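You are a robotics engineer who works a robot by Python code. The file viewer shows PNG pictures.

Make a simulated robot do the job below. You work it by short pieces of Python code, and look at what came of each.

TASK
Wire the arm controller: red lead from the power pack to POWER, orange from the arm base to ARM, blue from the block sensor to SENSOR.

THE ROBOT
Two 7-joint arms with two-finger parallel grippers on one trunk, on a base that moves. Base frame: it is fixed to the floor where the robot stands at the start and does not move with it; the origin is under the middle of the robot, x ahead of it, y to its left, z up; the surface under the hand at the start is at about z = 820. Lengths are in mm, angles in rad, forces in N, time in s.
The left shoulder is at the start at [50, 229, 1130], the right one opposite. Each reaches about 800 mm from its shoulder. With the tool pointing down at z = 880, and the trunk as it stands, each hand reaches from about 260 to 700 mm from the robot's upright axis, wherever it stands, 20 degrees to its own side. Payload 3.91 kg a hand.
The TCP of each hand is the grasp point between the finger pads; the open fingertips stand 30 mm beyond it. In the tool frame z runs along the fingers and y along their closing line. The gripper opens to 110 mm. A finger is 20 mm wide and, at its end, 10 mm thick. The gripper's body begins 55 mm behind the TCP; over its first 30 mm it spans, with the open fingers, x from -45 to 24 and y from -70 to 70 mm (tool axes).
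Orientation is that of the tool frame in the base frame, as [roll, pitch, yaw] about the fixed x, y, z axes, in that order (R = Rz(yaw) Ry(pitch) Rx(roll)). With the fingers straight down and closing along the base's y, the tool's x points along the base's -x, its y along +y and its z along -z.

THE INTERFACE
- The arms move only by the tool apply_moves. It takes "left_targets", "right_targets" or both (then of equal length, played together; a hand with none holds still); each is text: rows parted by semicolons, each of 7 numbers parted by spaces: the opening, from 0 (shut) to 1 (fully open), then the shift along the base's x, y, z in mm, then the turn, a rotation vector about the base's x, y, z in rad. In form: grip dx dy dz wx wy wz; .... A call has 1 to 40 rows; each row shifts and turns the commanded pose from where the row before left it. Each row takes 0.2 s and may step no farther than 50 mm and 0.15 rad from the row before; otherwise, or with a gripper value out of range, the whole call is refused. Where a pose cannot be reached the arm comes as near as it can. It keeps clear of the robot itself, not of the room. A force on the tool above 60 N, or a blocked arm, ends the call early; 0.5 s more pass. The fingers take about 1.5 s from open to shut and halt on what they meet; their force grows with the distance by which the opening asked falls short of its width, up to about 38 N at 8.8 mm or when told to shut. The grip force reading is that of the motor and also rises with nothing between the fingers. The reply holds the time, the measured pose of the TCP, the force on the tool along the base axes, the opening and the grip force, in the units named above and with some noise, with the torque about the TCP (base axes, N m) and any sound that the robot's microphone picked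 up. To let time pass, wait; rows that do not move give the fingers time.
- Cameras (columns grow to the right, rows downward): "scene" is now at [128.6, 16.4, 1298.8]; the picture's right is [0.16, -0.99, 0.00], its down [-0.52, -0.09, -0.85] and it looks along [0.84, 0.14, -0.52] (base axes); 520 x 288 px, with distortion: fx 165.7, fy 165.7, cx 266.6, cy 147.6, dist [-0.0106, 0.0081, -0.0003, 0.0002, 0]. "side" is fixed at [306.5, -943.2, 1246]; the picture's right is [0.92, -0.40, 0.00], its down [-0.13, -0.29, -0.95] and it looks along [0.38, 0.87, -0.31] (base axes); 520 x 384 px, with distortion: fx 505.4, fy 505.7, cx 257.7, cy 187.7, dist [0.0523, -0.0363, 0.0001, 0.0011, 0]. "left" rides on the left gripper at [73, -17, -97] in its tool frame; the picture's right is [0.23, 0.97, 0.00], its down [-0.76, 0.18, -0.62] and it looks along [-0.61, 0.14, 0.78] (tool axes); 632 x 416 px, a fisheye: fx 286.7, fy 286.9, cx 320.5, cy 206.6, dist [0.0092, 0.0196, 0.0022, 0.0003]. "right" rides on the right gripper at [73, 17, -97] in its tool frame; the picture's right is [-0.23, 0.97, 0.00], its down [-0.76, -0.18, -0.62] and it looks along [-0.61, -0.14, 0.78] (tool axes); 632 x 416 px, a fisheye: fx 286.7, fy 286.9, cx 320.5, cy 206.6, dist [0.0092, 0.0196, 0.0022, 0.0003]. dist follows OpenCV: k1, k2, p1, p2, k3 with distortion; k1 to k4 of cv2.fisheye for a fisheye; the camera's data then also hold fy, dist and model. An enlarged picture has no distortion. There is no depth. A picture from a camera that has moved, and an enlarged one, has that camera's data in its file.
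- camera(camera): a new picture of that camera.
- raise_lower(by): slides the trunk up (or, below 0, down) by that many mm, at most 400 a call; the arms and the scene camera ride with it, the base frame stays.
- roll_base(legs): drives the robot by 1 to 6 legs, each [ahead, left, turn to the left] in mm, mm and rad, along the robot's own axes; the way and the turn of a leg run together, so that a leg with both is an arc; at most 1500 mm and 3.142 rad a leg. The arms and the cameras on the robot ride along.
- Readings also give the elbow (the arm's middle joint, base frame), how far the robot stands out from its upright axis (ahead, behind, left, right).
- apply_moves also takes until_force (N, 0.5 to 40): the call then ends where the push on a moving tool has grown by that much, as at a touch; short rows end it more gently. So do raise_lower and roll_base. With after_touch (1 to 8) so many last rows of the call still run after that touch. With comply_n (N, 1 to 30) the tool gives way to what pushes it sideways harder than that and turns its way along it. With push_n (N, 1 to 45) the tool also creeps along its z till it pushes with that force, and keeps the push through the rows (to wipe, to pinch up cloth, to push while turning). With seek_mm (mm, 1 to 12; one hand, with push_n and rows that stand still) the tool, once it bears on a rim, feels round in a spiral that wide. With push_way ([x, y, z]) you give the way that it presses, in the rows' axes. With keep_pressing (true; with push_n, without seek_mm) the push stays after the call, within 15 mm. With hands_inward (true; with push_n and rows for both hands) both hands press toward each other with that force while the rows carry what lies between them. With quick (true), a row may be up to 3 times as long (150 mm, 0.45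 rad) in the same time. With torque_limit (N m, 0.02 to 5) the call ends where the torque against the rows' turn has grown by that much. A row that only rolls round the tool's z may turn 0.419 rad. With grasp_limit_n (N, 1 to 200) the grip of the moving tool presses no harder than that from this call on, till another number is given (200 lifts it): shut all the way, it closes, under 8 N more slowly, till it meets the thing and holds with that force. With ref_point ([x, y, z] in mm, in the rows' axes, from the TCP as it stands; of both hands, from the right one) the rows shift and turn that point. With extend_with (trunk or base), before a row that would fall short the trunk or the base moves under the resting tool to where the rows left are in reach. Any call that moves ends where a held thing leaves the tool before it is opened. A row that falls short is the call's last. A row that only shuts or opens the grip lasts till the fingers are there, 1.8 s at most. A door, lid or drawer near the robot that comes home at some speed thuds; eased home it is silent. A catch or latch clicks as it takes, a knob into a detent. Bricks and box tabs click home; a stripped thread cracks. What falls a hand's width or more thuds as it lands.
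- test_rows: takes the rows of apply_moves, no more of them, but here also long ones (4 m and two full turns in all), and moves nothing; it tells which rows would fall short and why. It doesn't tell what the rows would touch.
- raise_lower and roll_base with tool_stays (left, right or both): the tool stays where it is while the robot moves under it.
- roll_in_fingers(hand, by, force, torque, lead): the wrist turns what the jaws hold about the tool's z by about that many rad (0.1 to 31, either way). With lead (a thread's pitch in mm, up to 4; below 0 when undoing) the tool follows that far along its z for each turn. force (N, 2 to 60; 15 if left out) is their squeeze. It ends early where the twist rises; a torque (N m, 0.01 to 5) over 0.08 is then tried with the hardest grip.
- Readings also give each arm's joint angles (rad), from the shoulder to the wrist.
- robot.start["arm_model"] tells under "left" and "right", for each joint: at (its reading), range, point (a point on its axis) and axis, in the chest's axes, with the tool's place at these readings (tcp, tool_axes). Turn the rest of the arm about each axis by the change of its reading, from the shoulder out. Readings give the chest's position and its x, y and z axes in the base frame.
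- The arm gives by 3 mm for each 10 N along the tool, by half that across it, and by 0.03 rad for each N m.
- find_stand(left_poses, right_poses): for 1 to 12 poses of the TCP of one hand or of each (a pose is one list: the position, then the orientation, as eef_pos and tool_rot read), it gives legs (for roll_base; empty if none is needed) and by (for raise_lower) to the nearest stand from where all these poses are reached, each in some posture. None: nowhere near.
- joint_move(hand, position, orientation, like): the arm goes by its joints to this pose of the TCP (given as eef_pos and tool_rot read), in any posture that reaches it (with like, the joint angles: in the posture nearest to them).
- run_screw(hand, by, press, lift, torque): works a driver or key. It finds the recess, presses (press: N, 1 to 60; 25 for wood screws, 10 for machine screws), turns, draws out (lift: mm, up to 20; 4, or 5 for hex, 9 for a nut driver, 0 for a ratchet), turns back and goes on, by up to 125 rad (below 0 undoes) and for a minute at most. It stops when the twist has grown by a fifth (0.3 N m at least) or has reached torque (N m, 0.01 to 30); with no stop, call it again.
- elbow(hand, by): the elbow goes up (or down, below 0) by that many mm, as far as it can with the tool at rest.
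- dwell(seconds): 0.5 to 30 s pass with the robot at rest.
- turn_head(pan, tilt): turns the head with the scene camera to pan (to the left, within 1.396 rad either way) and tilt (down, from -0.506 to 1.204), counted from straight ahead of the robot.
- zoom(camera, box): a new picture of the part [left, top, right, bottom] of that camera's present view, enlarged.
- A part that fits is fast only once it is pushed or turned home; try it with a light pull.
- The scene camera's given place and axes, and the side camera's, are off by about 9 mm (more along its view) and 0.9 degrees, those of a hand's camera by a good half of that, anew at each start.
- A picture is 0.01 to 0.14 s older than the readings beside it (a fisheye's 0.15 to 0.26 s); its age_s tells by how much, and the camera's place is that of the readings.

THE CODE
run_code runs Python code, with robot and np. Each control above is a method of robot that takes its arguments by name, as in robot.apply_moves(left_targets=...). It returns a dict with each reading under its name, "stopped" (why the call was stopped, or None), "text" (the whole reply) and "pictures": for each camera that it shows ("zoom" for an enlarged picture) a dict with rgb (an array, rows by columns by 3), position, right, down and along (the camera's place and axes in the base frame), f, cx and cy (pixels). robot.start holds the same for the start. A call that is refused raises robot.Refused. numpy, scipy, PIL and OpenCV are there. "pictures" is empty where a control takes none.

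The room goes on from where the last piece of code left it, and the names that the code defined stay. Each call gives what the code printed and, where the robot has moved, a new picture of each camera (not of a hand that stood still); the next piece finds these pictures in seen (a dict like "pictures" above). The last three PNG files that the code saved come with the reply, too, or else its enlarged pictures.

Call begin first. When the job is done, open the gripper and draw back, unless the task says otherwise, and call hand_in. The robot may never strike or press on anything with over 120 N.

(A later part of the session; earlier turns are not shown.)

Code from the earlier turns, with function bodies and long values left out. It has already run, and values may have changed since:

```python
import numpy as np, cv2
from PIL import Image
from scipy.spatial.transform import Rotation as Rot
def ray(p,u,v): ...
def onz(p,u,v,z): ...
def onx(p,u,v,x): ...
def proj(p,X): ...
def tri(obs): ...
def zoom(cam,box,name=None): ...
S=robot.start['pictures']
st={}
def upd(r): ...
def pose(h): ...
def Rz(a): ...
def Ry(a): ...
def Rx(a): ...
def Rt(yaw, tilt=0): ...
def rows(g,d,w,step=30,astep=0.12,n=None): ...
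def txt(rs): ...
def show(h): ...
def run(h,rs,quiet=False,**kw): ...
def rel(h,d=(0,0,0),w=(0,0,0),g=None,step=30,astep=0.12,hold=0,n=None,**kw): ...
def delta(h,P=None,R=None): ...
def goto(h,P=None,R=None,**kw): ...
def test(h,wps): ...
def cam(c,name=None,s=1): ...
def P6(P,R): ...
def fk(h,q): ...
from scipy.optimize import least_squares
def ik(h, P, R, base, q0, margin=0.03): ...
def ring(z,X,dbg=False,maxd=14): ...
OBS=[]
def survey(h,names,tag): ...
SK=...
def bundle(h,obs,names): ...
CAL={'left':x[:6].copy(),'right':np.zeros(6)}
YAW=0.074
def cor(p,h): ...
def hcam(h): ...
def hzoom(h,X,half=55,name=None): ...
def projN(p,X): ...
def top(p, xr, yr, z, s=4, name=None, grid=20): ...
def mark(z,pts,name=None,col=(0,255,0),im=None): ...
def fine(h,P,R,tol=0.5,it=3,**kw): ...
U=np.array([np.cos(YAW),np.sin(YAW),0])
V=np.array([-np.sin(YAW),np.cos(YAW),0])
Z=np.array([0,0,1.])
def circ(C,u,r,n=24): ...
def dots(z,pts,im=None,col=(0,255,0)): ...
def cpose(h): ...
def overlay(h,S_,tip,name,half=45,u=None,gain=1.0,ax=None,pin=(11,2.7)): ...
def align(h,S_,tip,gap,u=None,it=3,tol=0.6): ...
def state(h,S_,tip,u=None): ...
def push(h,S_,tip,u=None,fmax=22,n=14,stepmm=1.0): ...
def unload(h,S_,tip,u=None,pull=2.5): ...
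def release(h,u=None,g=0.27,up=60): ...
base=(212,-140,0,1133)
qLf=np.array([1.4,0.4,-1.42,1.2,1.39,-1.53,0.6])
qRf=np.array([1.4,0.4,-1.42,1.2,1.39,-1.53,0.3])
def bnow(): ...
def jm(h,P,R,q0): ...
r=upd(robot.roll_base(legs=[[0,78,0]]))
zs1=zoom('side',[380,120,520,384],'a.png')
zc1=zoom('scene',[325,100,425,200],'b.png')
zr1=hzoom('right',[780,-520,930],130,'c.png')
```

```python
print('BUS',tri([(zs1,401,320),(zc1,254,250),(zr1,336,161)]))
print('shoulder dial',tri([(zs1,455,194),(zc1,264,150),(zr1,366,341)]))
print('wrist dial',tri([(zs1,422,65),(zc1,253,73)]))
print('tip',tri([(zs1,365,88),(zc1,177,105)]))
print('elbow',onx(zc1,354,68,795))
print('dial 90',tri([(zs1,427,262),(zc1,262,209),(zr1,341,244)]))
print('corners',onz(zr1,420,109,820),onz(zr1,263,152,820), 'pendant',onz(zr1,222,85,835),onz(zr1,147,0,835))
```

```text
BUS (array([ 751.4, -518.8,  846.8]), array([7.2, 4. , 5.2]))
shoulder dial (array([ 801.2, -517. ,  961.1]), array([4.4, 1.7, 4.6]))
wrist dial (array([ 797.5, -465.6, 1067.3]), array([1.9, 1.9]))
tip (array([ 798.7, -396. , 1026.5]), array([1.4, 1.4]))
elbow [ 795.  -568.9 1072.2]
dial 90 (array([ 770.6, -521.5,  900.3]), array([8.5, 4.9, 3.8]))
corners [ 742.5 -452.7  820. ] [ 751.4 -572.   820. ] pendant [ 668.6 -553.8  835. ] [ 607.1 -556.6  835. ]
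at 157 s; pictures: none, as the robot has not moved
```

```python
SK['BUS']=np.array([750,-519,847.])
def survey(h,names,tag):
    p=cam(h); P,R=pose(h); out=[]
    for n in names:
        c=proj(p,SK[n])
        if not(45<c[0]<587 and 45<c[1]<280): continue
        z=zoom(h,[c[0]-45,c[1]-45,c[0]+45,c[1]+45])
        b=ring(z,SK[n])
        if b and b[0]<0.015: OBS.append((h,n,{k:v for k,v in z.items() if k!='rgb'},b[1],b[2],P,R,tag)); out.append((n,round(float(b[0]),3),round(float(b[3]),1)))
    print(tag,out)
views=[([660,-490,930],Rt(0.07,0.2)),([690,-520,905],Rt(0.07,0.2)),([680,-520,890],Rt(0.07,0.5)),([670,-480,920],Rt(-0.6,0.2)),([660,-430,930],Rt(-1.0,0.2)),([670,-520,920],Rt(0.6,0.2)),([650,-520,970],Rt(0.07,0.0)),
 ([660,-330,960],Rt(0.6,0.1)),([720,-260,930],Rt(0.8,0.1)),([745,-215,920],Rt(0.07,0)),([735,-200,900],Rt(0.07,0.5)),([715,-150,940],Rt(-0.6,0.1)),([720,-110,930],Rt(0.07,0.1)),([700,-130,960],Rt(1.2,0.2))]
for i,(P,R) in enumerate(views):
    goto('right',P,R,hold=2,quiet=True,until_force=None) if False else goto('right',P,R,hold=2,quiet=True)
    if st['stopped']: print(st['stopped']); break
    survey('right',['BUS','sensor','SENS','ARM','POWER'],i+30)
goto('right',[620,-400,1000],Rt(0.5),quiet=True)
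def bundle2(obs,names):
    def res(x,full=False):
        out=[]
        for (h,n,z,u,v,P,R,tag) in obs:
            c=x[:6] if h=='left' else x[6:12]
            o,d=ray(z,u,v); o=o+R@c[3:]; d=R@Rot.from_rotvec(c[:3]/100).as_matrix()@R.T@d
            X=x[12+3*names.index(n):15+3*names.index(n)]
            out.append((X-o)-d*((X-o)@d))
        if full: return np.array(out)
        return np.r_[np.ravel(out),x[:3]*0.6,x[3:6]*0.12,x[6:9]*0.6,x[9:12]*0.12]
    s=least_squares(res,np.r_[np.zeros(12),np.ravel([SK[n] for n in names])],loss='soft_l1',f_scale=0.9)
    return s.x,res(s.x,True)
names=list(SK)
x2,e=bundle2(OBS,names)
print(np.round(x2[:12],2).tolist());print(names);print(x2[12:].reshape(-1,3))
for o,ee in zip(OBS,e):
    if o[0]=='right': print(o[7],o[1],ee)
Image.fromarray(cam('right')['rgb']).save('a.png')
```

```text
30 [('BUS', 0.005, 17.7)]
31 [('BUS', 0.004, 18.2)]
32 [('BUS', 0.004, 18.1)]
33 [('BUS', 0.006, 17.7)]
34 [('BUS', 0.009, 17.9)]
35 [('BUS', 0.005, 18.2)]
36 [('BUS', 0.006, 17.3)]
37 [('sensor', 0.007, 18.1)]
38 [('sensor', 0.005, 17.6)]
39 [('sensor', 0.005, 17.2)]
40 [('sensor', 0.005, 17.3)]
41 [('sensor', 0.007, 17.7)]
42 [('sensor', 0.006, 19.3), ('SENS', 0.006, 17.2), ('ARM', 0.006, 19.2)]
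43 [('SENS', 0.006, 18.6), ('ARM', 0.008, 17.1), ('POWER', 0.009, 17.0)]
[-0.59, -0.18, -0.02, -3.8, -2.07, 4.26, 0.58, -0.32, -0.61, 2.15, -3.24, 2.27]
['pack', 'POWER', 'ARM', 'SENS', 'sensor', 'BUS']
[[ 781.6  136.6  847.8]
 [ 795.5   12.6  847.5]
 [ 799.5  -42.4  847.4]
 [ 803.6  -97.5  847.1]
 [ 821.8 -212.   846.9]
 [ 740.1 -517.2  846.6]]
30 BUS [ 1.  -0.7  1.3]
31 BUS [-0.6  0.6 -0.7]
32 BUS [-0.2  0.3 -0.3]
33 BUS [ 0.8 -0.9  1.3]
34 BUS [-0.3  0.5 -0.8]
35 BUS [-0.8  0.6 -0.7]
36 BUS [ 0.5 -0.6  0.4]
37 sensor [-0.2  0.2 -0.1]
38 sensor [-1.2  0.3 -1. ]
39 sensor [ 0.7 -0.4  0.6]
40 sensor [ 0.1 -1.5  0.5]
41 sensor [0.7 0.1 0.6]
42 sensor [-0.4 -0.1 -0.4]
42 SENS [-0.4 -0.1 -0.4]
42 ARM [-0.3 -0.1 -0.4]
43 SENS [ 0.3 -0.2  0.1]
43 ARM [ 0. -0.  0.]
43 POWER [-0.2  0.1  0. ]
at 184 s; pictures: scene, right, side, a.png
```

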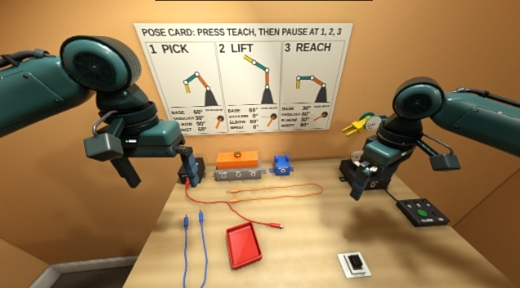

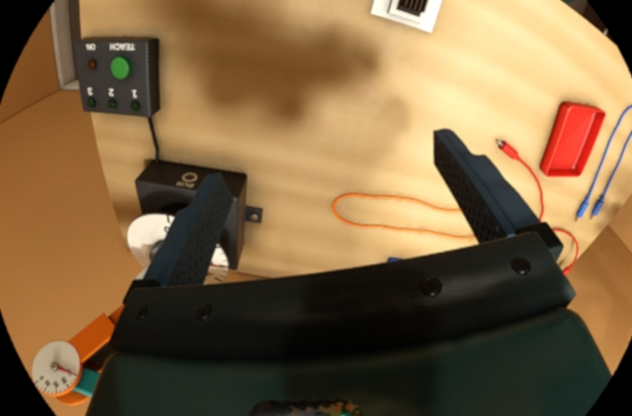

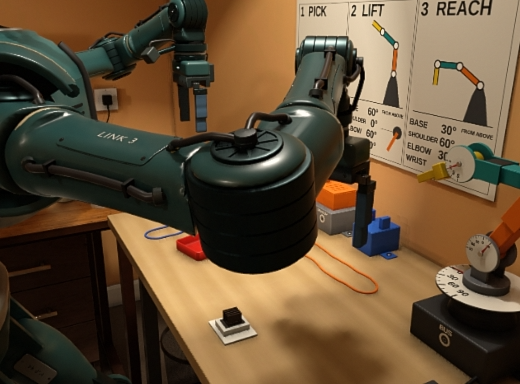

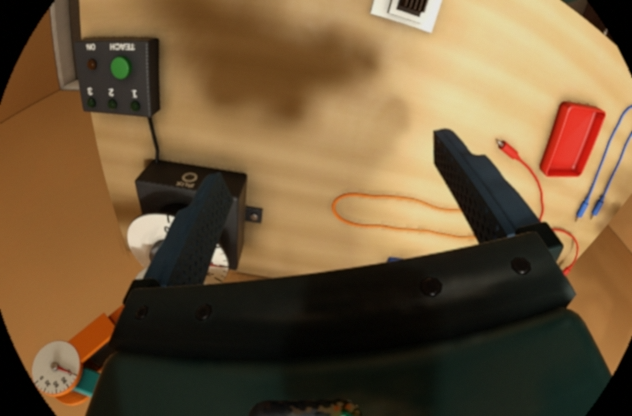

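```python
CAL['left']=x2[:6].copy();CAL['right']=x2[6:12].copy()
for i,n in enumerate(names): SK[n]=x2[12+3*i:15+3*i].copy()
goto('right',[600,-500,1000],Rt(0.5),quiet=True)
goto('left',[610,-100,980],Rt(-1.75),g=0.3)
goto('left',[611,-172,890],Rt(-1.75),hold=2)
def plugview(h,C,name='a.png',half=60,span=40):
    z=hzoom(h,[C[0],C[1],826],half)
    top(z,[C[0]-span,C[0]+span],[C[1]-span,C[1]+span],826,s=8,name=name,grid=10)
    return z
z=plugview('left',[610,-175])
```

```text
left t 189.1 P [ 609.2 -101.5  979.1] rot [3.137, 0.002, 1.393] F [0.4, 0.1, -0.1] T [0.04, -0.02, -0.02] w 32.6 gf 0.0 stop None
    ["left joints allow a turn about the tool's z of: [2.618, -3.316]"]
left t 190.5 P [ 611.9 -171.5  889.9] rot [-3.136, -0.001, 1.394] F [0.2, 0.2, 0.2] T [0.02, 0.02, 0.04] w 32.6 gf 0.0 stop None
    ["left joints allow a turn about the tool's z of: [2.618, -3.316]"]
at 190 s; pictures: scene, right, left, side, a.png
```

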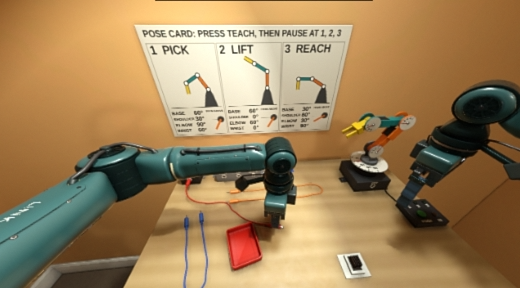

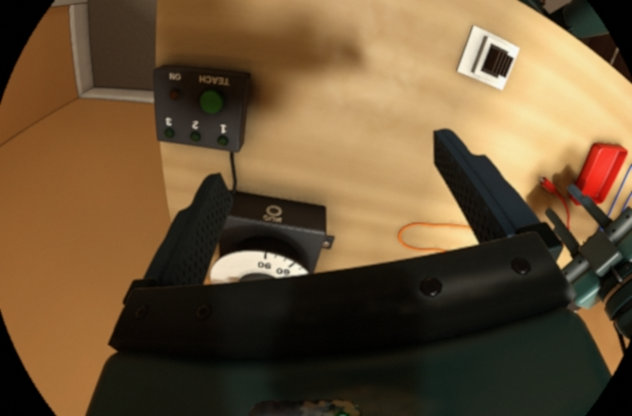

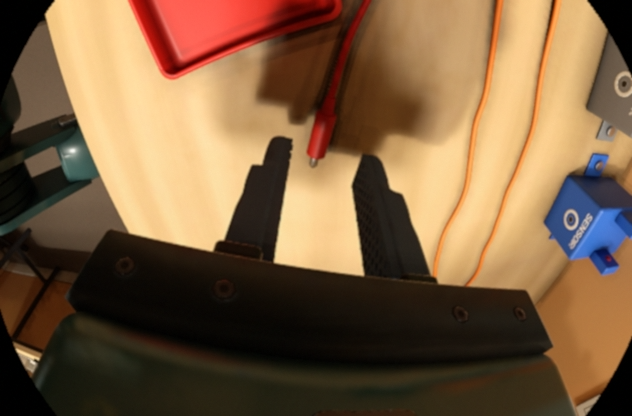

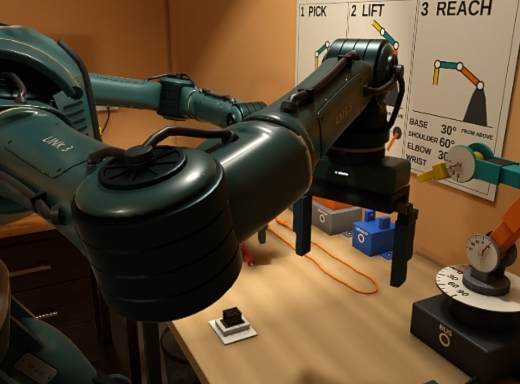

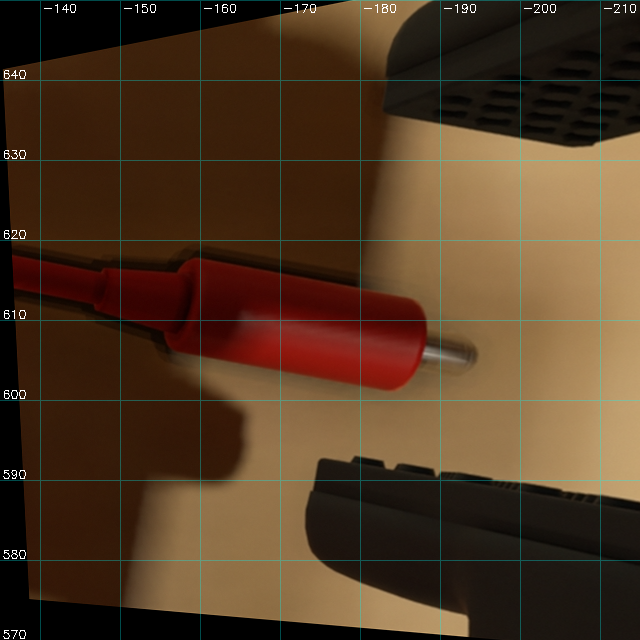

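```python
def gto(h,P,R,it=2,tol=0.8,**kw):
    for i in range(it):
        Pc,Rc=cpose(h); d=np.array(P,float)-Pc; w=Rot.from_matrix(R@Rc.T).as_rotvec()
        if i and np.linalg.norm(d)<tol: break
        rel(h,d*(1 if i==0 else 0.6),w if i==0 else w*0.5,hold=2,quiet=True,**kw)
        if st['stopped']: print(st['stopped']); break
def pick(h,tipxy,yaw,back=25.0,tilt=0.0,name='a.png',lift=20):
    u=np.array([np.cos(yaw),np.sin(yaw),0]); R=Rt(yaw,tilt)
    T=np.array([tipxy[0],tipxy[1],826.]); C=T-u*back
    zt=821.3+10*np.sin(tilt)            # height of the fingertips' middle
    k=(826-zt)/np.cos(tilt)             # plug axis that far behind the tips
    P=C-R[:,2]*(30-k)
    gto(h,P+Z*7,R,step=10)
    Pc,_=cpose(h); rel(h,[0,0,-7+0.5*(P[2]+7-Pc[2])],step=2,until_force=4,quiet=True)
    if st['stopped']: print(st['stopped']); rel(h,[0,0,0.7],quiet=True)
    rel(h,g=0.0,hold=3)
    Pc,Rc=cpose(h); print('cam pose',Pc,'wanted',P)
    tp=Rc.T@(T-Pc); tp[1]=0; ax=Rc.T@u
    rel(h,Z*lift,step=5,hold=2)
    Pc,Rc=cpose(h); hzoom(h,Pc+Rc@[-5,0,25],60,name)
    print('tip in tool',tp,np.round(ax,3).tolist())
    return tp,ax
tipB,axB=pick('left',[605.5,-194.6],-1.754)
goto('left',[615,-120,980],Rt(-1.4),step=20)
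goto('left',[610,60,1080],Rt(-0.6),step=20,hold=2)
zoom('scene',[150,130,350,260],'b.png');
```

```text
left t 195.1 P [ 610.4 -170.5  850.6] rot [3.141, 0.001, 1.384] F [0.0, 1.0, -1.0] T [0.02, 0.0, 0.04] w 10.8 gf 37.9 stop None
    ["left joints allow a turn about the tool's z of: [2.618, -3.491]"]
cam pose [ 610.7 -169.8  851.4] wanted [ 610.1 -170.   851.3]
left t 196.4 P [ 610.3 -168.5  871.3] rot [3.141, 0.001, 1.384] F [0.2, -0.3, 0.6] T [0.03, -0.02, 0.02] w 10.8 gf 37.7 stop None
    ["left joints allow a turn about the tool's z of: [2.618, -3.491]"]
tip in tool [-25.3   0.   25.4] [-1.0, 0.004, 0.001]
left t 198.2 P [ 614.2 -120.   979.6] rot [-3.14, -0.001, 1.743] F [0.2, -0.7, -0.9] T [-0.01, 0.01, -0.02] w 10.8 gf 37.9 stop None
    ["left joints allow a turn about the tool's z of: [2.967, -2.967]"]
left t 200.8 P [ 610.6   59.8 1080.7] rot [3.134, 0.003, 2.544] F [0.3, -0.3, -0.3] T [0.01, -0.03, -0.02] w 10.8 gf 38.0 stop None
    ["left joints allow a turn about the tool's z of: [3.491, -2.443]"]
at 201 s; pictures: scene, left, side, a.png, b.png
```

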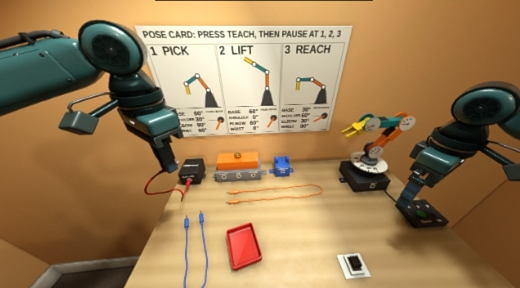

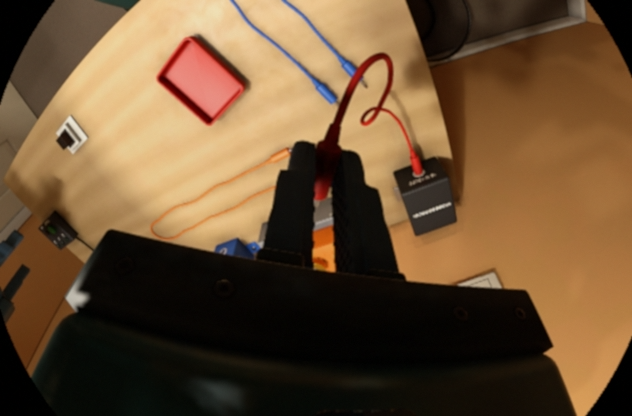

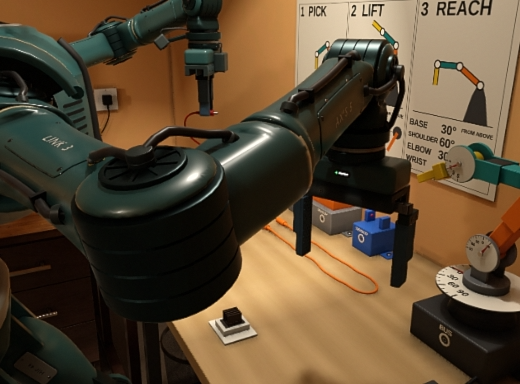

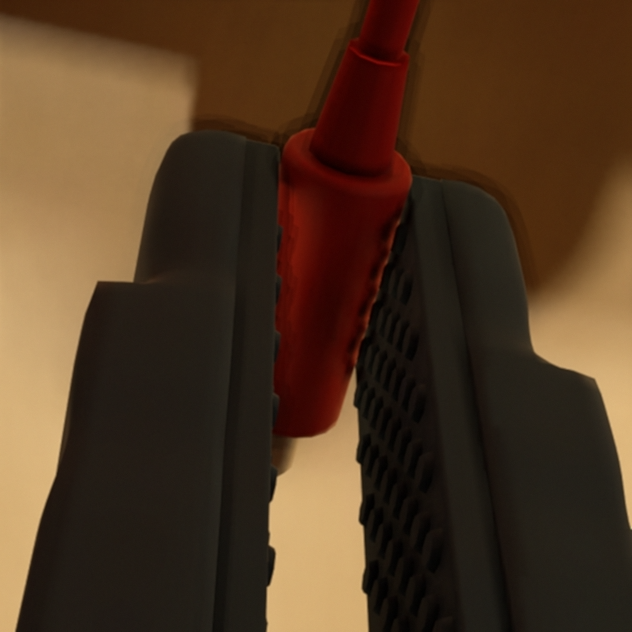

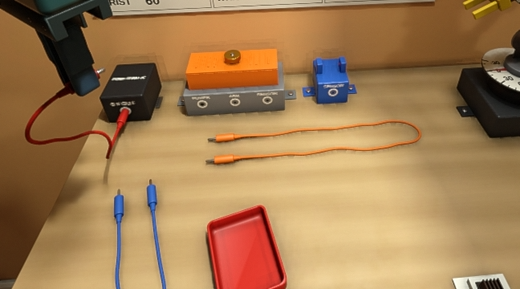

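```python
goto('left',[600,130,1080],Rt(-0.3),step=20,quiet=True)
test('right',[([640,-300,950],Rt(1.65,0.2)),([699,-45,890],Rt(1.65,0.2)),([699,-45,851],Rt(1.65,0.2))])
goto('right',[640,-300,950],Rt(1.65,0.2),g=0.3)
goto('right',[699,-45,890],Rt(1.65,0.2),hold=2)
z=plugview('right',[705,-35],span=45,half=70)
```

```text
every row is in reach
right t 204.6 P [ 638.6 -298.7  949.2] rot [-3.138, 0.192, -1.488] F [-0.4, -0.8, 0.5] T [-0.01, -0.01, -0.02] w 33.1 gf 0.1 stop None
    ["right joints allow a turn about the tool's z of: [3.491, -2.269]"]
right t 206.8 P [699.3 -46.4 890.3] rot [3.14, 0.201, -1.492] F [0.1, 0.4, 0.7] T [-0.03, -0.02, 0.01] w 33.1 gf 0.1 stop None
    ["right joints allow a turn about the tool's z of: [3.491, -2.443]"]
at 207 s; pictures: scene, right, left, side, a.png
```

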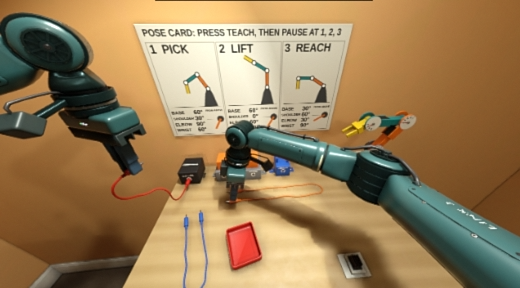

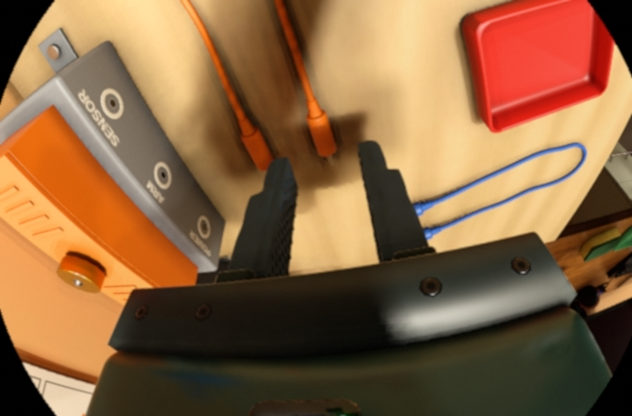

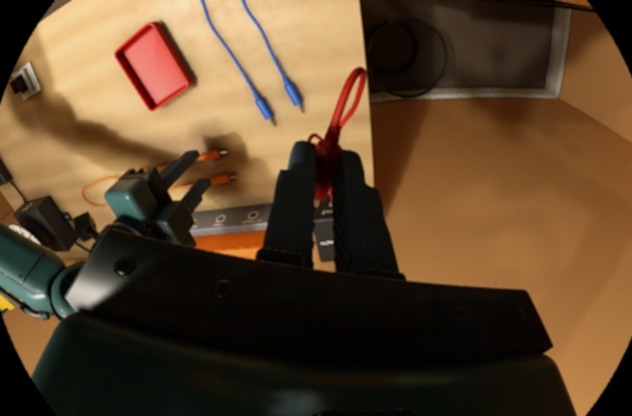

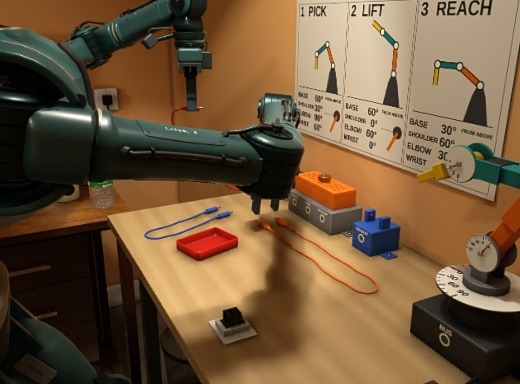

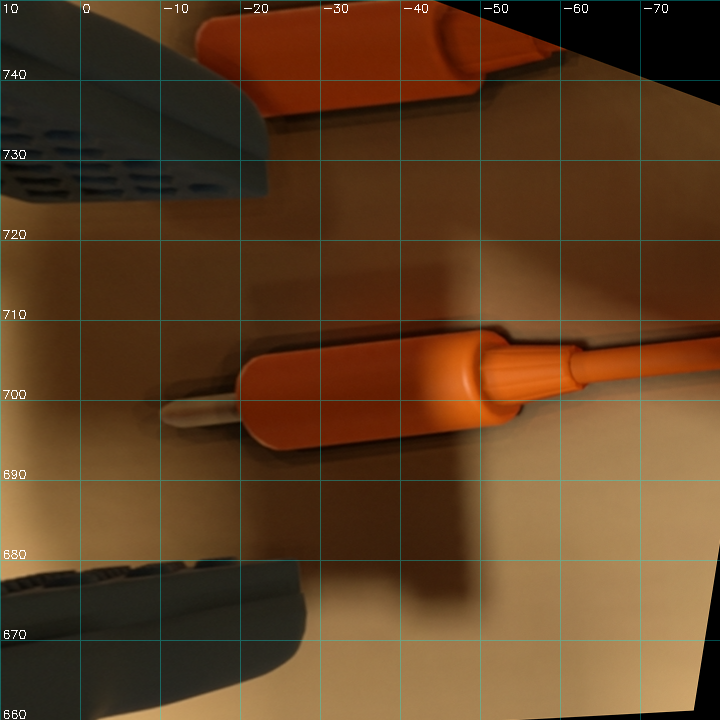

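```python
tipO1,axO1=pick('right',[698.3,-10.2],1.683,back=29,tilt=0.2)
goto('right',[660,-100,950],Rt(1.5,0.2),step=20,quiet=True)
goto('right',[630,-280,1020],Rt(0.9,0.2),step=20,quiet=True)
goto('right',[630,-440,980],Rt(0.3,0.2),step=20,quiet=True)
goto('right',[650,-510,920],Rt(YAW,0.2),step=20,hold=2)
zoom('scene',[170,130,430,280],'b.png');
```

```text
right t 211.5 P [700.4 -45.4 851.4] rot [-3.141, 0.201, -1.458] F [-0.3, -0.5, 0.3] T [-0.01, 0.0, -0.02] w 10.9 gf 37.8 stop None
    ["right joints allow a turn about the tool's z of: [3.665, -2.443]"]
cam pose [701.5 -44.8 851.7] wanted [702.2 -44.4 852.7]
right t 212.8 P [702.2 -43.4 873.5] rot [-3.141, 0.201, -1.456] F [0.1, -1.1, 0.2] T [0.0, -0.03, 0.01] w 10.9 gf 38.2 stop None
    ["right joints allow a turn about the tool's z of: [3.665, -2.443]"]
tip in tool [-28.9   0.   32.1] [-0.98, -0.0, 0.2]
right t 220.7 P [ 649.8 -511.9  920.1] rot [3.141, 0.202, -3.074] F [0.2, 0.3, -0.3] T [0.0, 0.02, 0.01] w 10.9 gf 38.0 stop None
    ["right joints allow a turn about the tool's z of: [2.443, -3.491]"]
at 221 s; pictures: scene, right, side, a.png, b.png
```

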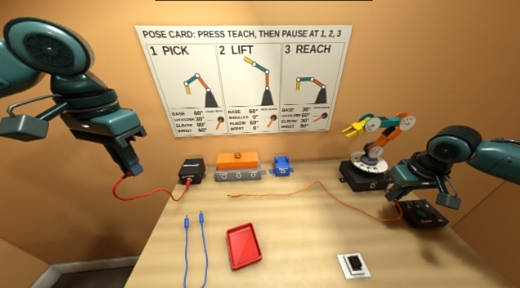

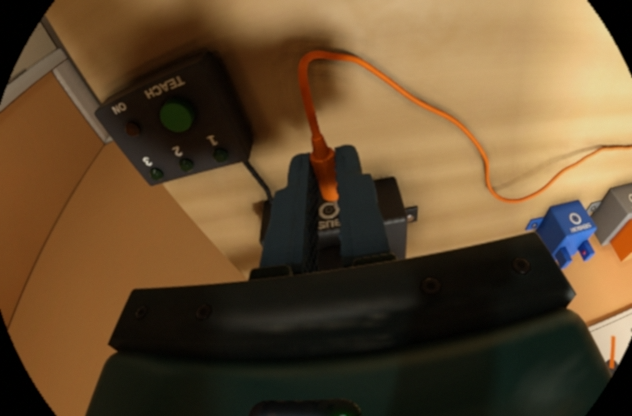

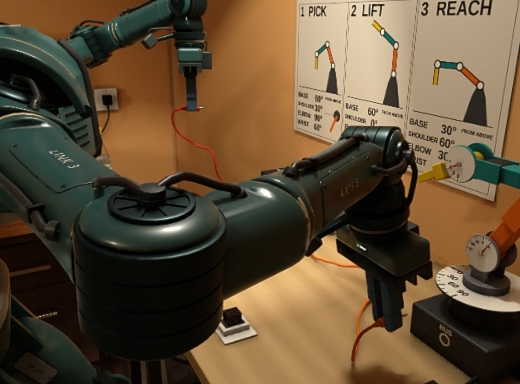

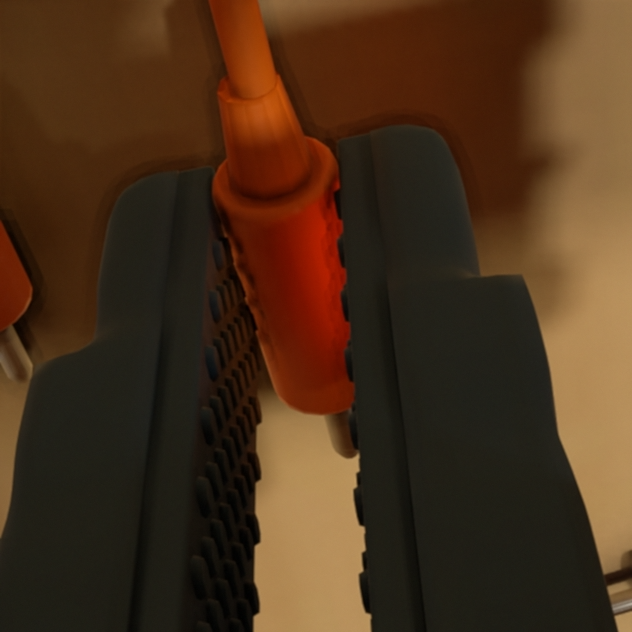

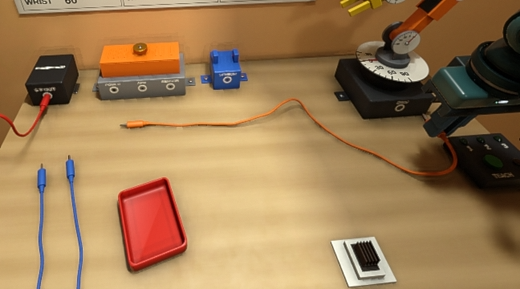

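```python
goto('left',[680,-40,1000],Rt(-0.7),step=20,quiet=True)
goto('left',[705,-110,900],Rt(-0.6),step=15,hold=1,quiet=True)
zoom('scene',[150,130,350,260],'a.png')
goto('left',[720,-60,890],Rt(0.2),step=10,quiet=True)
goto('left',[745,8,880],Rt(YAW),step=10,hold=2)
zoom('scene',[150,130,350,260],'b.png');
```

```text
left t 234.4 P [746.8   9.1 878.4] rot [-3.138, 0.005, -3.061] F [-0.4, 0.2, 0.6] T [-0.01, -0.01, 0.05] w 10.8 gf 38.3 stop None
    ["left joints allow a turn about the tool's z of: [3.84, -2.094]"]
at 234 s; pictures: scene, left, side, a.png, b.png
```

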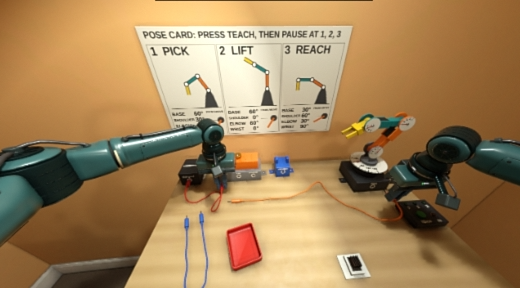

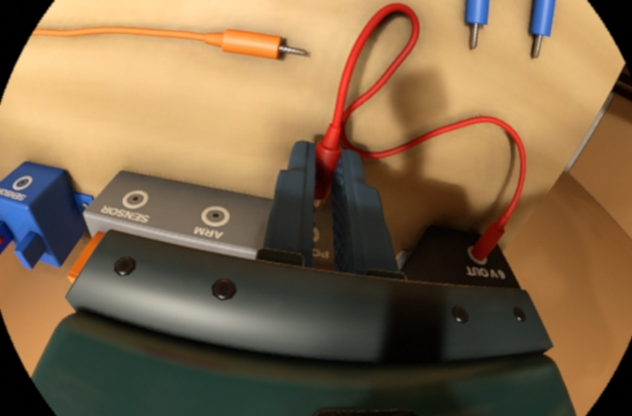

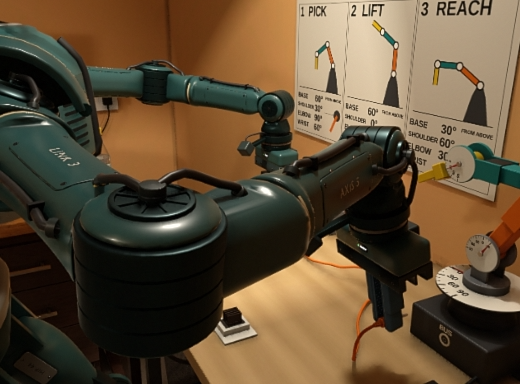

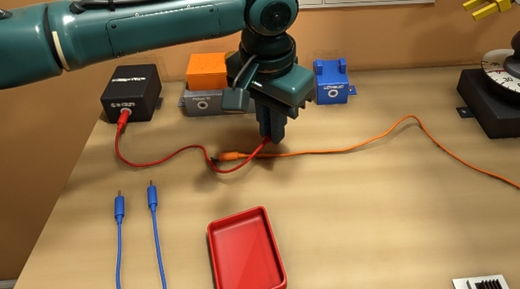

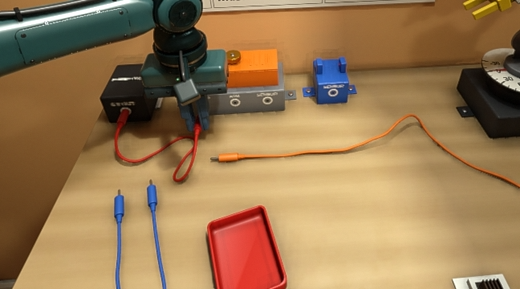

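```python
tipB=np.array([-26,0,25.6])
goto('left',None,Rt(YAW),quiet=True)
align('left',SK['POWER']+Z*0.7,tipB,5,it=3)
overlay('left',SK['POWER'],tipB,'a.png',55,gain=1.3);
```

```text
left t 238.2 P [765.   11.7 873.8] rot [3.137, -0.001, -3.071] F [1.0, 1.0, 0.3] T [0.03, 0.0, -0.03] w 10.8 gf 37.8 stop None
tip-socket (along,left,up) [-5.4  0.9  0.7]
at 238 s; pictures: scene, left, side, a.png
```

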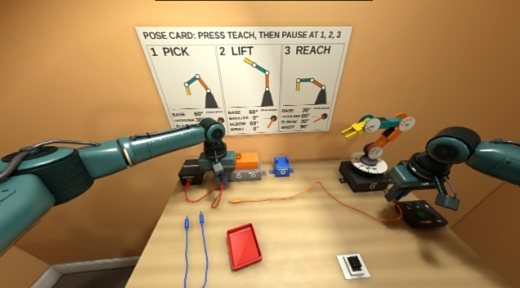

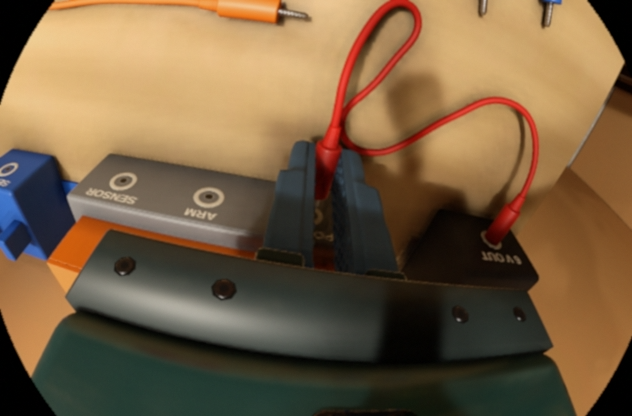

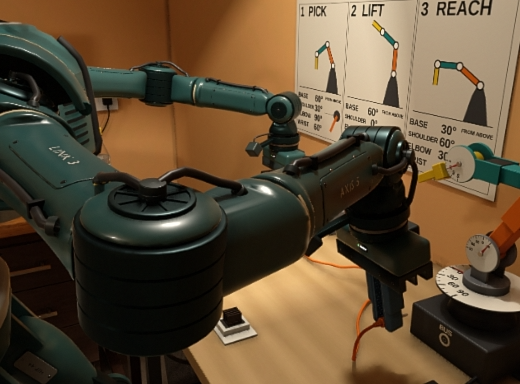

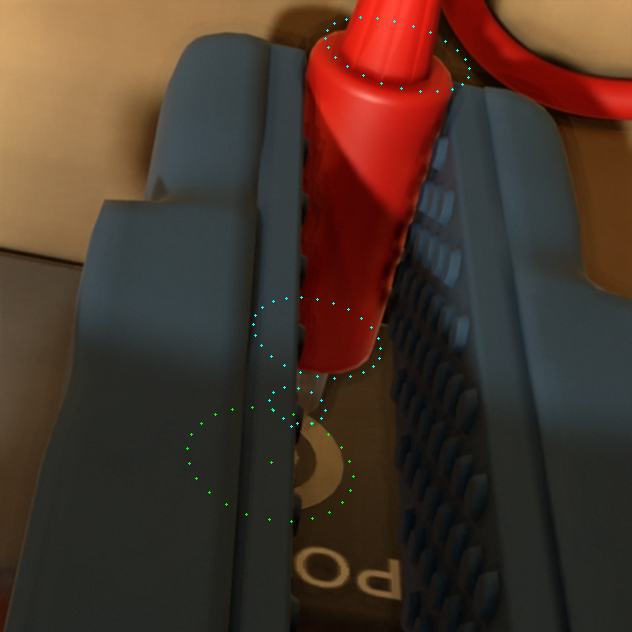

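```python
rel('left',-V*1.2-Z*0.8,quiet=True)
rel('left',U*12,step=0.8,until_force=3.5,quiet=True); print(st['stopped'])
upd(robot.dwell(seconds=0.6)); state('left',SK['POWER'],tipB)
overlay('left',SK['POWER'],tipB,'a.png',55,gain=1.5);
```

```text
stopped in row 13 (left hand): the force on the tool changed by as much as was asked; the commanded pose now lies on the row's line, as far along as the tool got
  tip-socket [3.7 0.5 0.5] F [-3.1 -0.7  0.6] T [-0.01, 0.05, 0.0] w 10.8
tip-socket (along,left,up) [3.7 0.5 0.5]
at 242 s; pictures: scene, left, side, a.png
```

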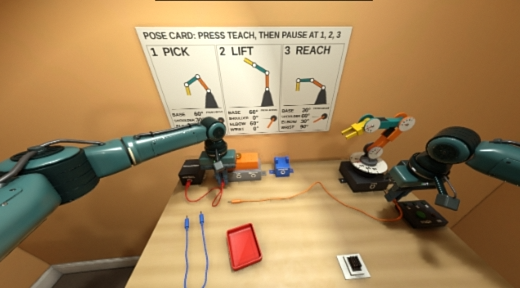

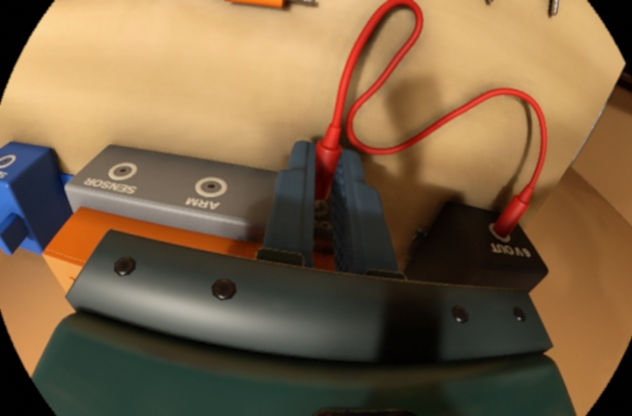

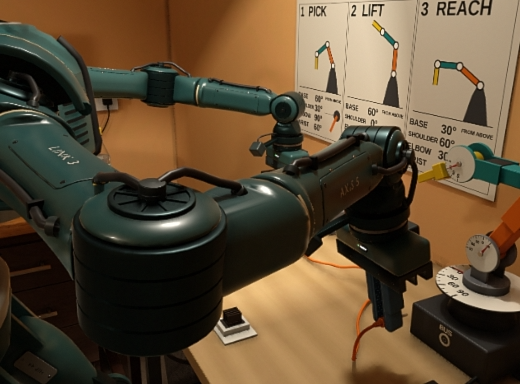

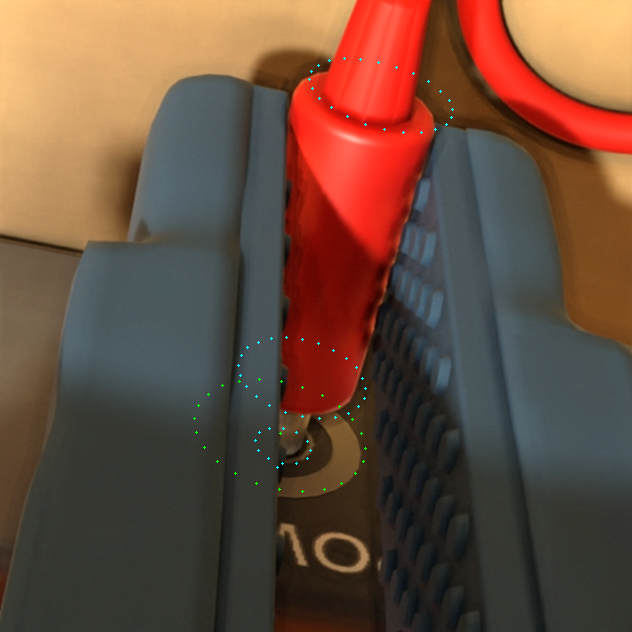

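```python
push('left',SK['POWER'],tipB,fmax=17.5,n=20)
overlay('left',SK['POWER'],tipB,'a.png',55,gain=1.5)
unload('left',SK['POWER'],tipB,pull=2)
overlay('left',SK['POWER'],tipB,'b.png',55,gain=1.5);
```

```text
tip-socket [ 1.9 -0.2 -0.1] F [-4.3  0.3  0.9] T [-0.04, 0.1, 0.04] w 10.8
  tip-socket [ 2.1 -0.2 -0.2] F [-4.8  0.2  1.2] T [-0.01, 0.09, 0.03] w 10.8
  tip-socket [4.8 0.  0.3] F [-6.3 -0.4  1.3] T [0.01, 0.14, 0.0] w 10.8
  tip-socket [ 5.1 -0.   0.3] F [-7.   0.7  1.2] T [0.0, 0.15, 0.04] w 10.8
  tip-socket [ 5.6 -0.2  0.6] F [-8.3  0.5  0.9] T [0.03, 0.21, 0.05] w 10.8
  tip-socket [ 6.1 -0.4  0.8] F [-9.4  1.  -0.2] T [0.04, 0.22, 0.06] w 10.8
  tip-socket [ 6.2 -0.5  0.8] F [-10.9  -0.6   1.7] T [-0.02, 0.25, 0.0] w 10.8
  tip-socket [ 8.5 -1.3  1.6] F [-9.4 -0.1  0.4] T [-0.01, 0.27, -0.01] w 10.8
  tip-socket [ 9.7 -0.1  1.2] F [-9.  -1.1  0.9] T [-0.04, 0.19, 0.03] w 10.8
  tip-socket [10.6 -1.2 -0.1] F [-8.6 -0.1  0.8] T [-0.02, 0.2, -0.03] w 10.8
heard: snap
  tip-socket [10.9 -1.1 -0.1] F [-11.1  -0.7   1. ] T [-0.03, 0.24, 0.0] w 10.8
  tip-socket [10.5 -0.  -0.2] F [-12.6  -0.7   1.4] T [-0.03, 0.3, -0.01] w 10.8
  tip-socket [11.  -1.4  0.3] F [-15.7  -1.3   1.2] T [-0.02, 0.31, 0.07] w 10.8
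  tip-socket [10.9 -0.2 -0.8] F [-17.8  -0.2   1.9] T [-0.03, 0.35, 0.06] w 10.8
tip-socket (along,left,up) [10.9 -0.2 -0.8]
  tip-socket [11.1  0.2 -0.6] F [-15.9   0.    1.1] T [-0.02, 0.32, 0.06] w 10.8
  tip-socket [ 9.7 -0.9 -0.1] F [-9.9 -1.5 -0.8] T [0.0, 0.23, 0.0] w 10.8
  tip-socket [11.1 -0.6  0.3] F [-7.1  1.5 -1.5] T [0.02, 0.22, 0.05] w 10.8
  tip-socket [10.2 -1.7  0.9] F [-3.5 -0.5  0.4] T [-0.02, 0.1, 0.0] w 10.8
  tip-socket [10.1 -1.7  0.9] F [-3.7 -1.3 -0.1] T [-0.04, 0.08, 0.04] w 10.8
  tip-socket [10.8 -0.2  1. ] F [ 0.8 -0.1  0.3] T [0.02, 0.08, 0.01] w 10.8
  tip-socket [10.8  0.7  0.7] F [ 3.  -0.1 -0.2] T [-0.05, 0.0, 0.0] w 10.8
tip-socket (along,left,up) [10.8  0.7  0.7]
at 261 s; pictures: scene, left, side, a.png, b.png
```

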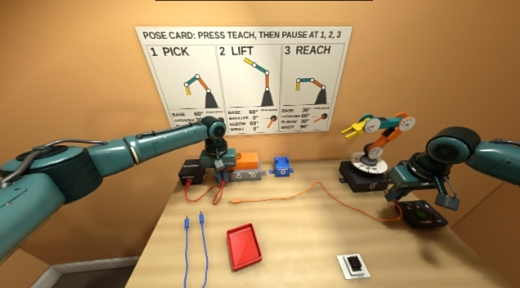

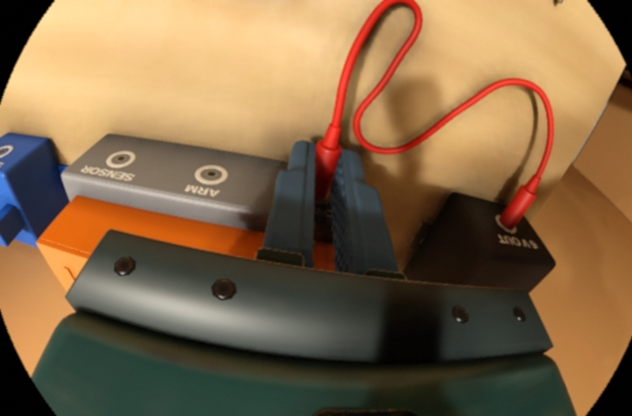

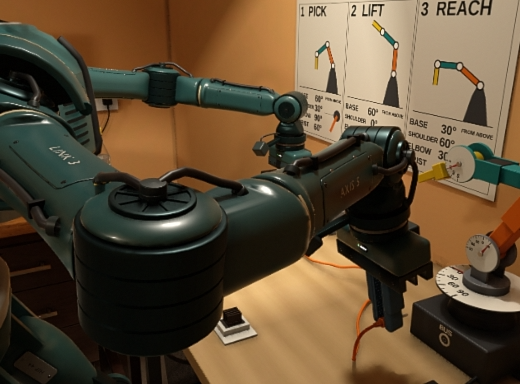

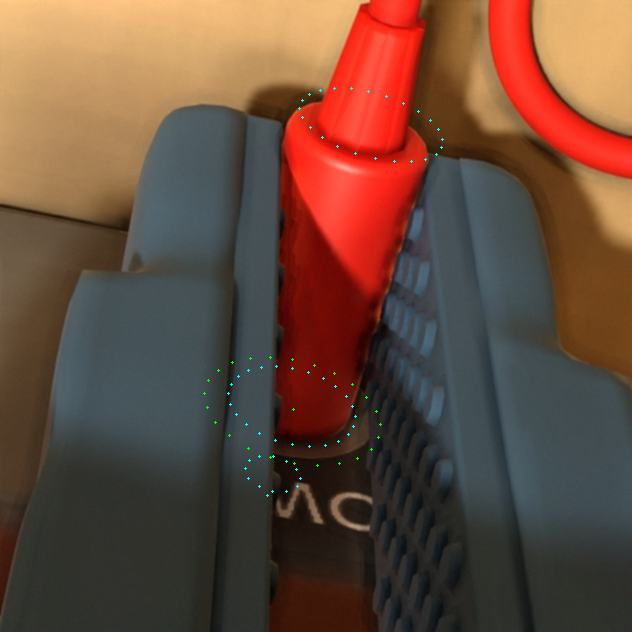

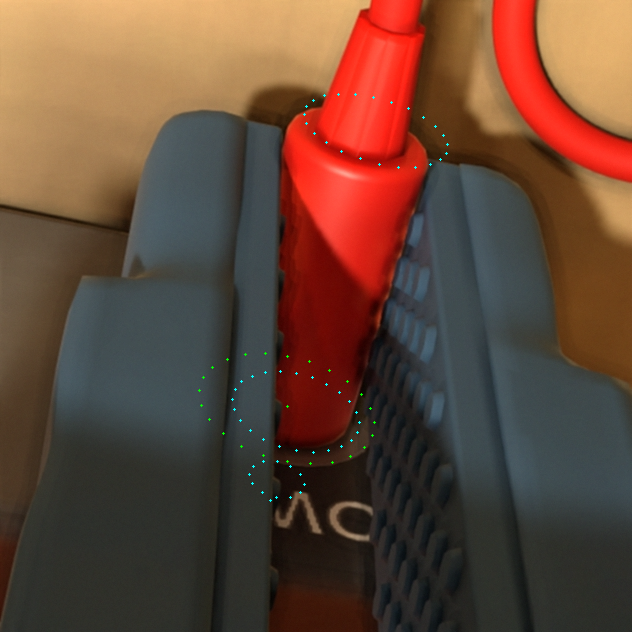

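```python
release('left')
goto('left',[700,20,990],Rt(YAW),quiet=True)
R=Rt(YAW,0.2)
goto('right',SK['BUS']-U*25-R@tipO1,R,step=10,until_force=5)
align('right',SK['BUS']+Z*0.3,tipO1,6,it=3)
overlay('right',SK['BUS'],tipO1,'a.png',55,gain=1.5,ax=axO1,pin=(14,2));
zoom('side',[380,200,520,384],'b.png');
```

```text
left t 266.1 P [776.5  12.8 934.9] rot [3.138, 0.0, -3.071] F [0.4, -0.3, -0.6] T [0.01, 0.01, 0.03] w 29.5 gf 0.0 stop None
    ["left joints allow a turn about the tool's z of: [3.84, -2.094]"]
right t 270.2 P [ 679.5 -520.9  872.1] rot [3.139, 0.2, -3.067] F [0.5, 0.3, 0.1] T [0.0, 0.01, -0.01] w 10.9 gf 37.8 stop None
    ["right joints allow a turn about the tool's z of: [2.618, -3.491]"]
right t 274.1 P [ 699.6 -520.1  873.3] rot [3.139, 0.2, -3.067] F [-0.2, 0.7, -0.6] T [0.0, 0.01, -0.01] w 10.9 gf 38.0 stop None
tip-socket (along,left,up) [-6.3  0.8  0.2]
at 274 s; pictures: scene, right, left, side, a.png, b.png
```

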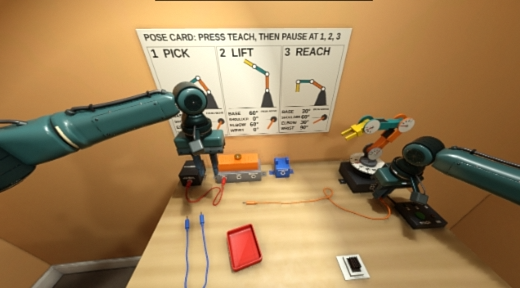

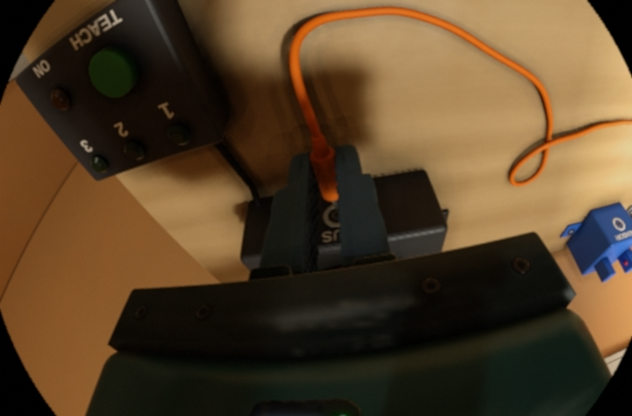

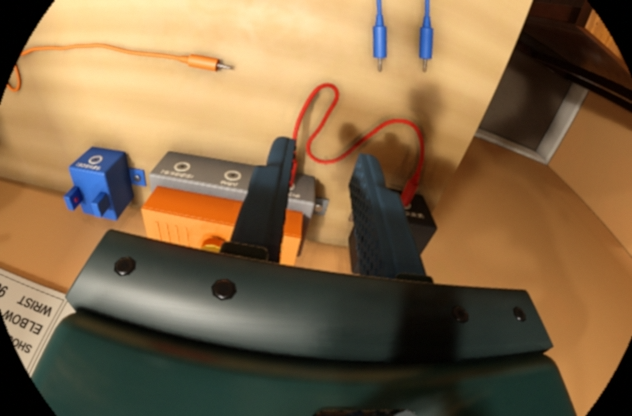

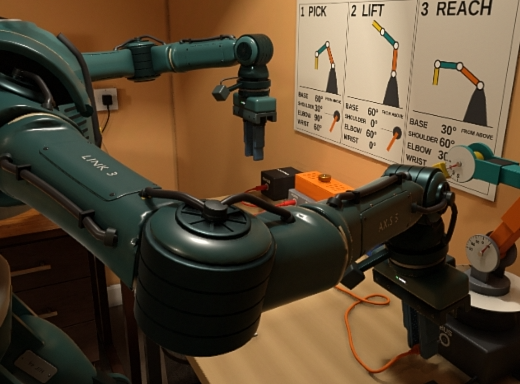

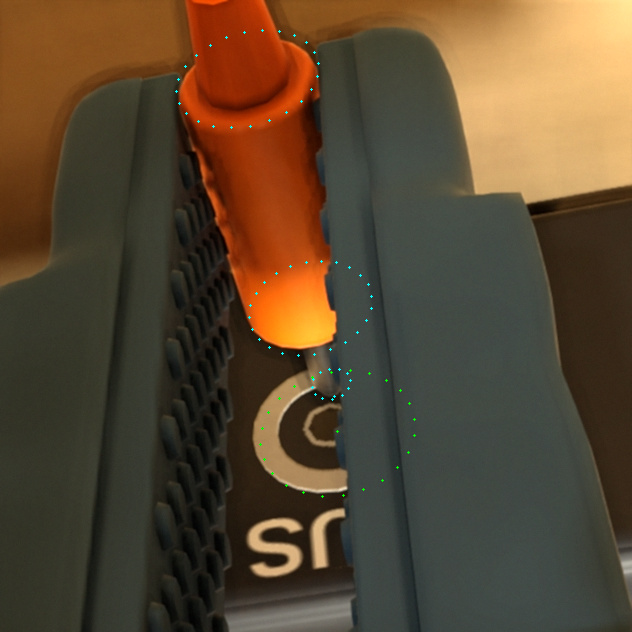

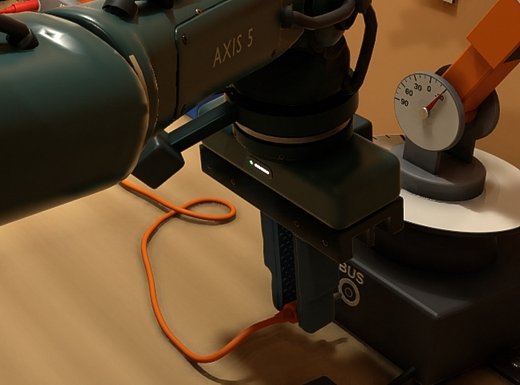

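```python
rel('right',-V*0.8-Z*0.2,quiet=True)
rel('right',U*13,step=0.8,until_force=3.5,quiet=True); print(st['stopped'])
upd(robot.dwell(seconds=0.6)); state('right',SK['BUS'],tipO1)
overlay('right',SK['BUS'],tipO1,'a.png',55,gain=1.5,ax=axO1,pin=(14,2));
zoom('side',[400,280,480,370],'b.png');
```

```text
stopped in row 13 (right hand): the force on the tool changed by as much as was asked; the commanded pose now lies on the row's line, as far along as the tool got
  tip-socket [ 0.5 -1.  -0.3] F [0.  0.3 0.3] T [-0.01, 0.01, 0.02] w 10.9
tip-socket (along,left,up) [ 0.5 -1.  -0.3]
at 278 s; pictures: scene, right, side, a.png, b.png
```

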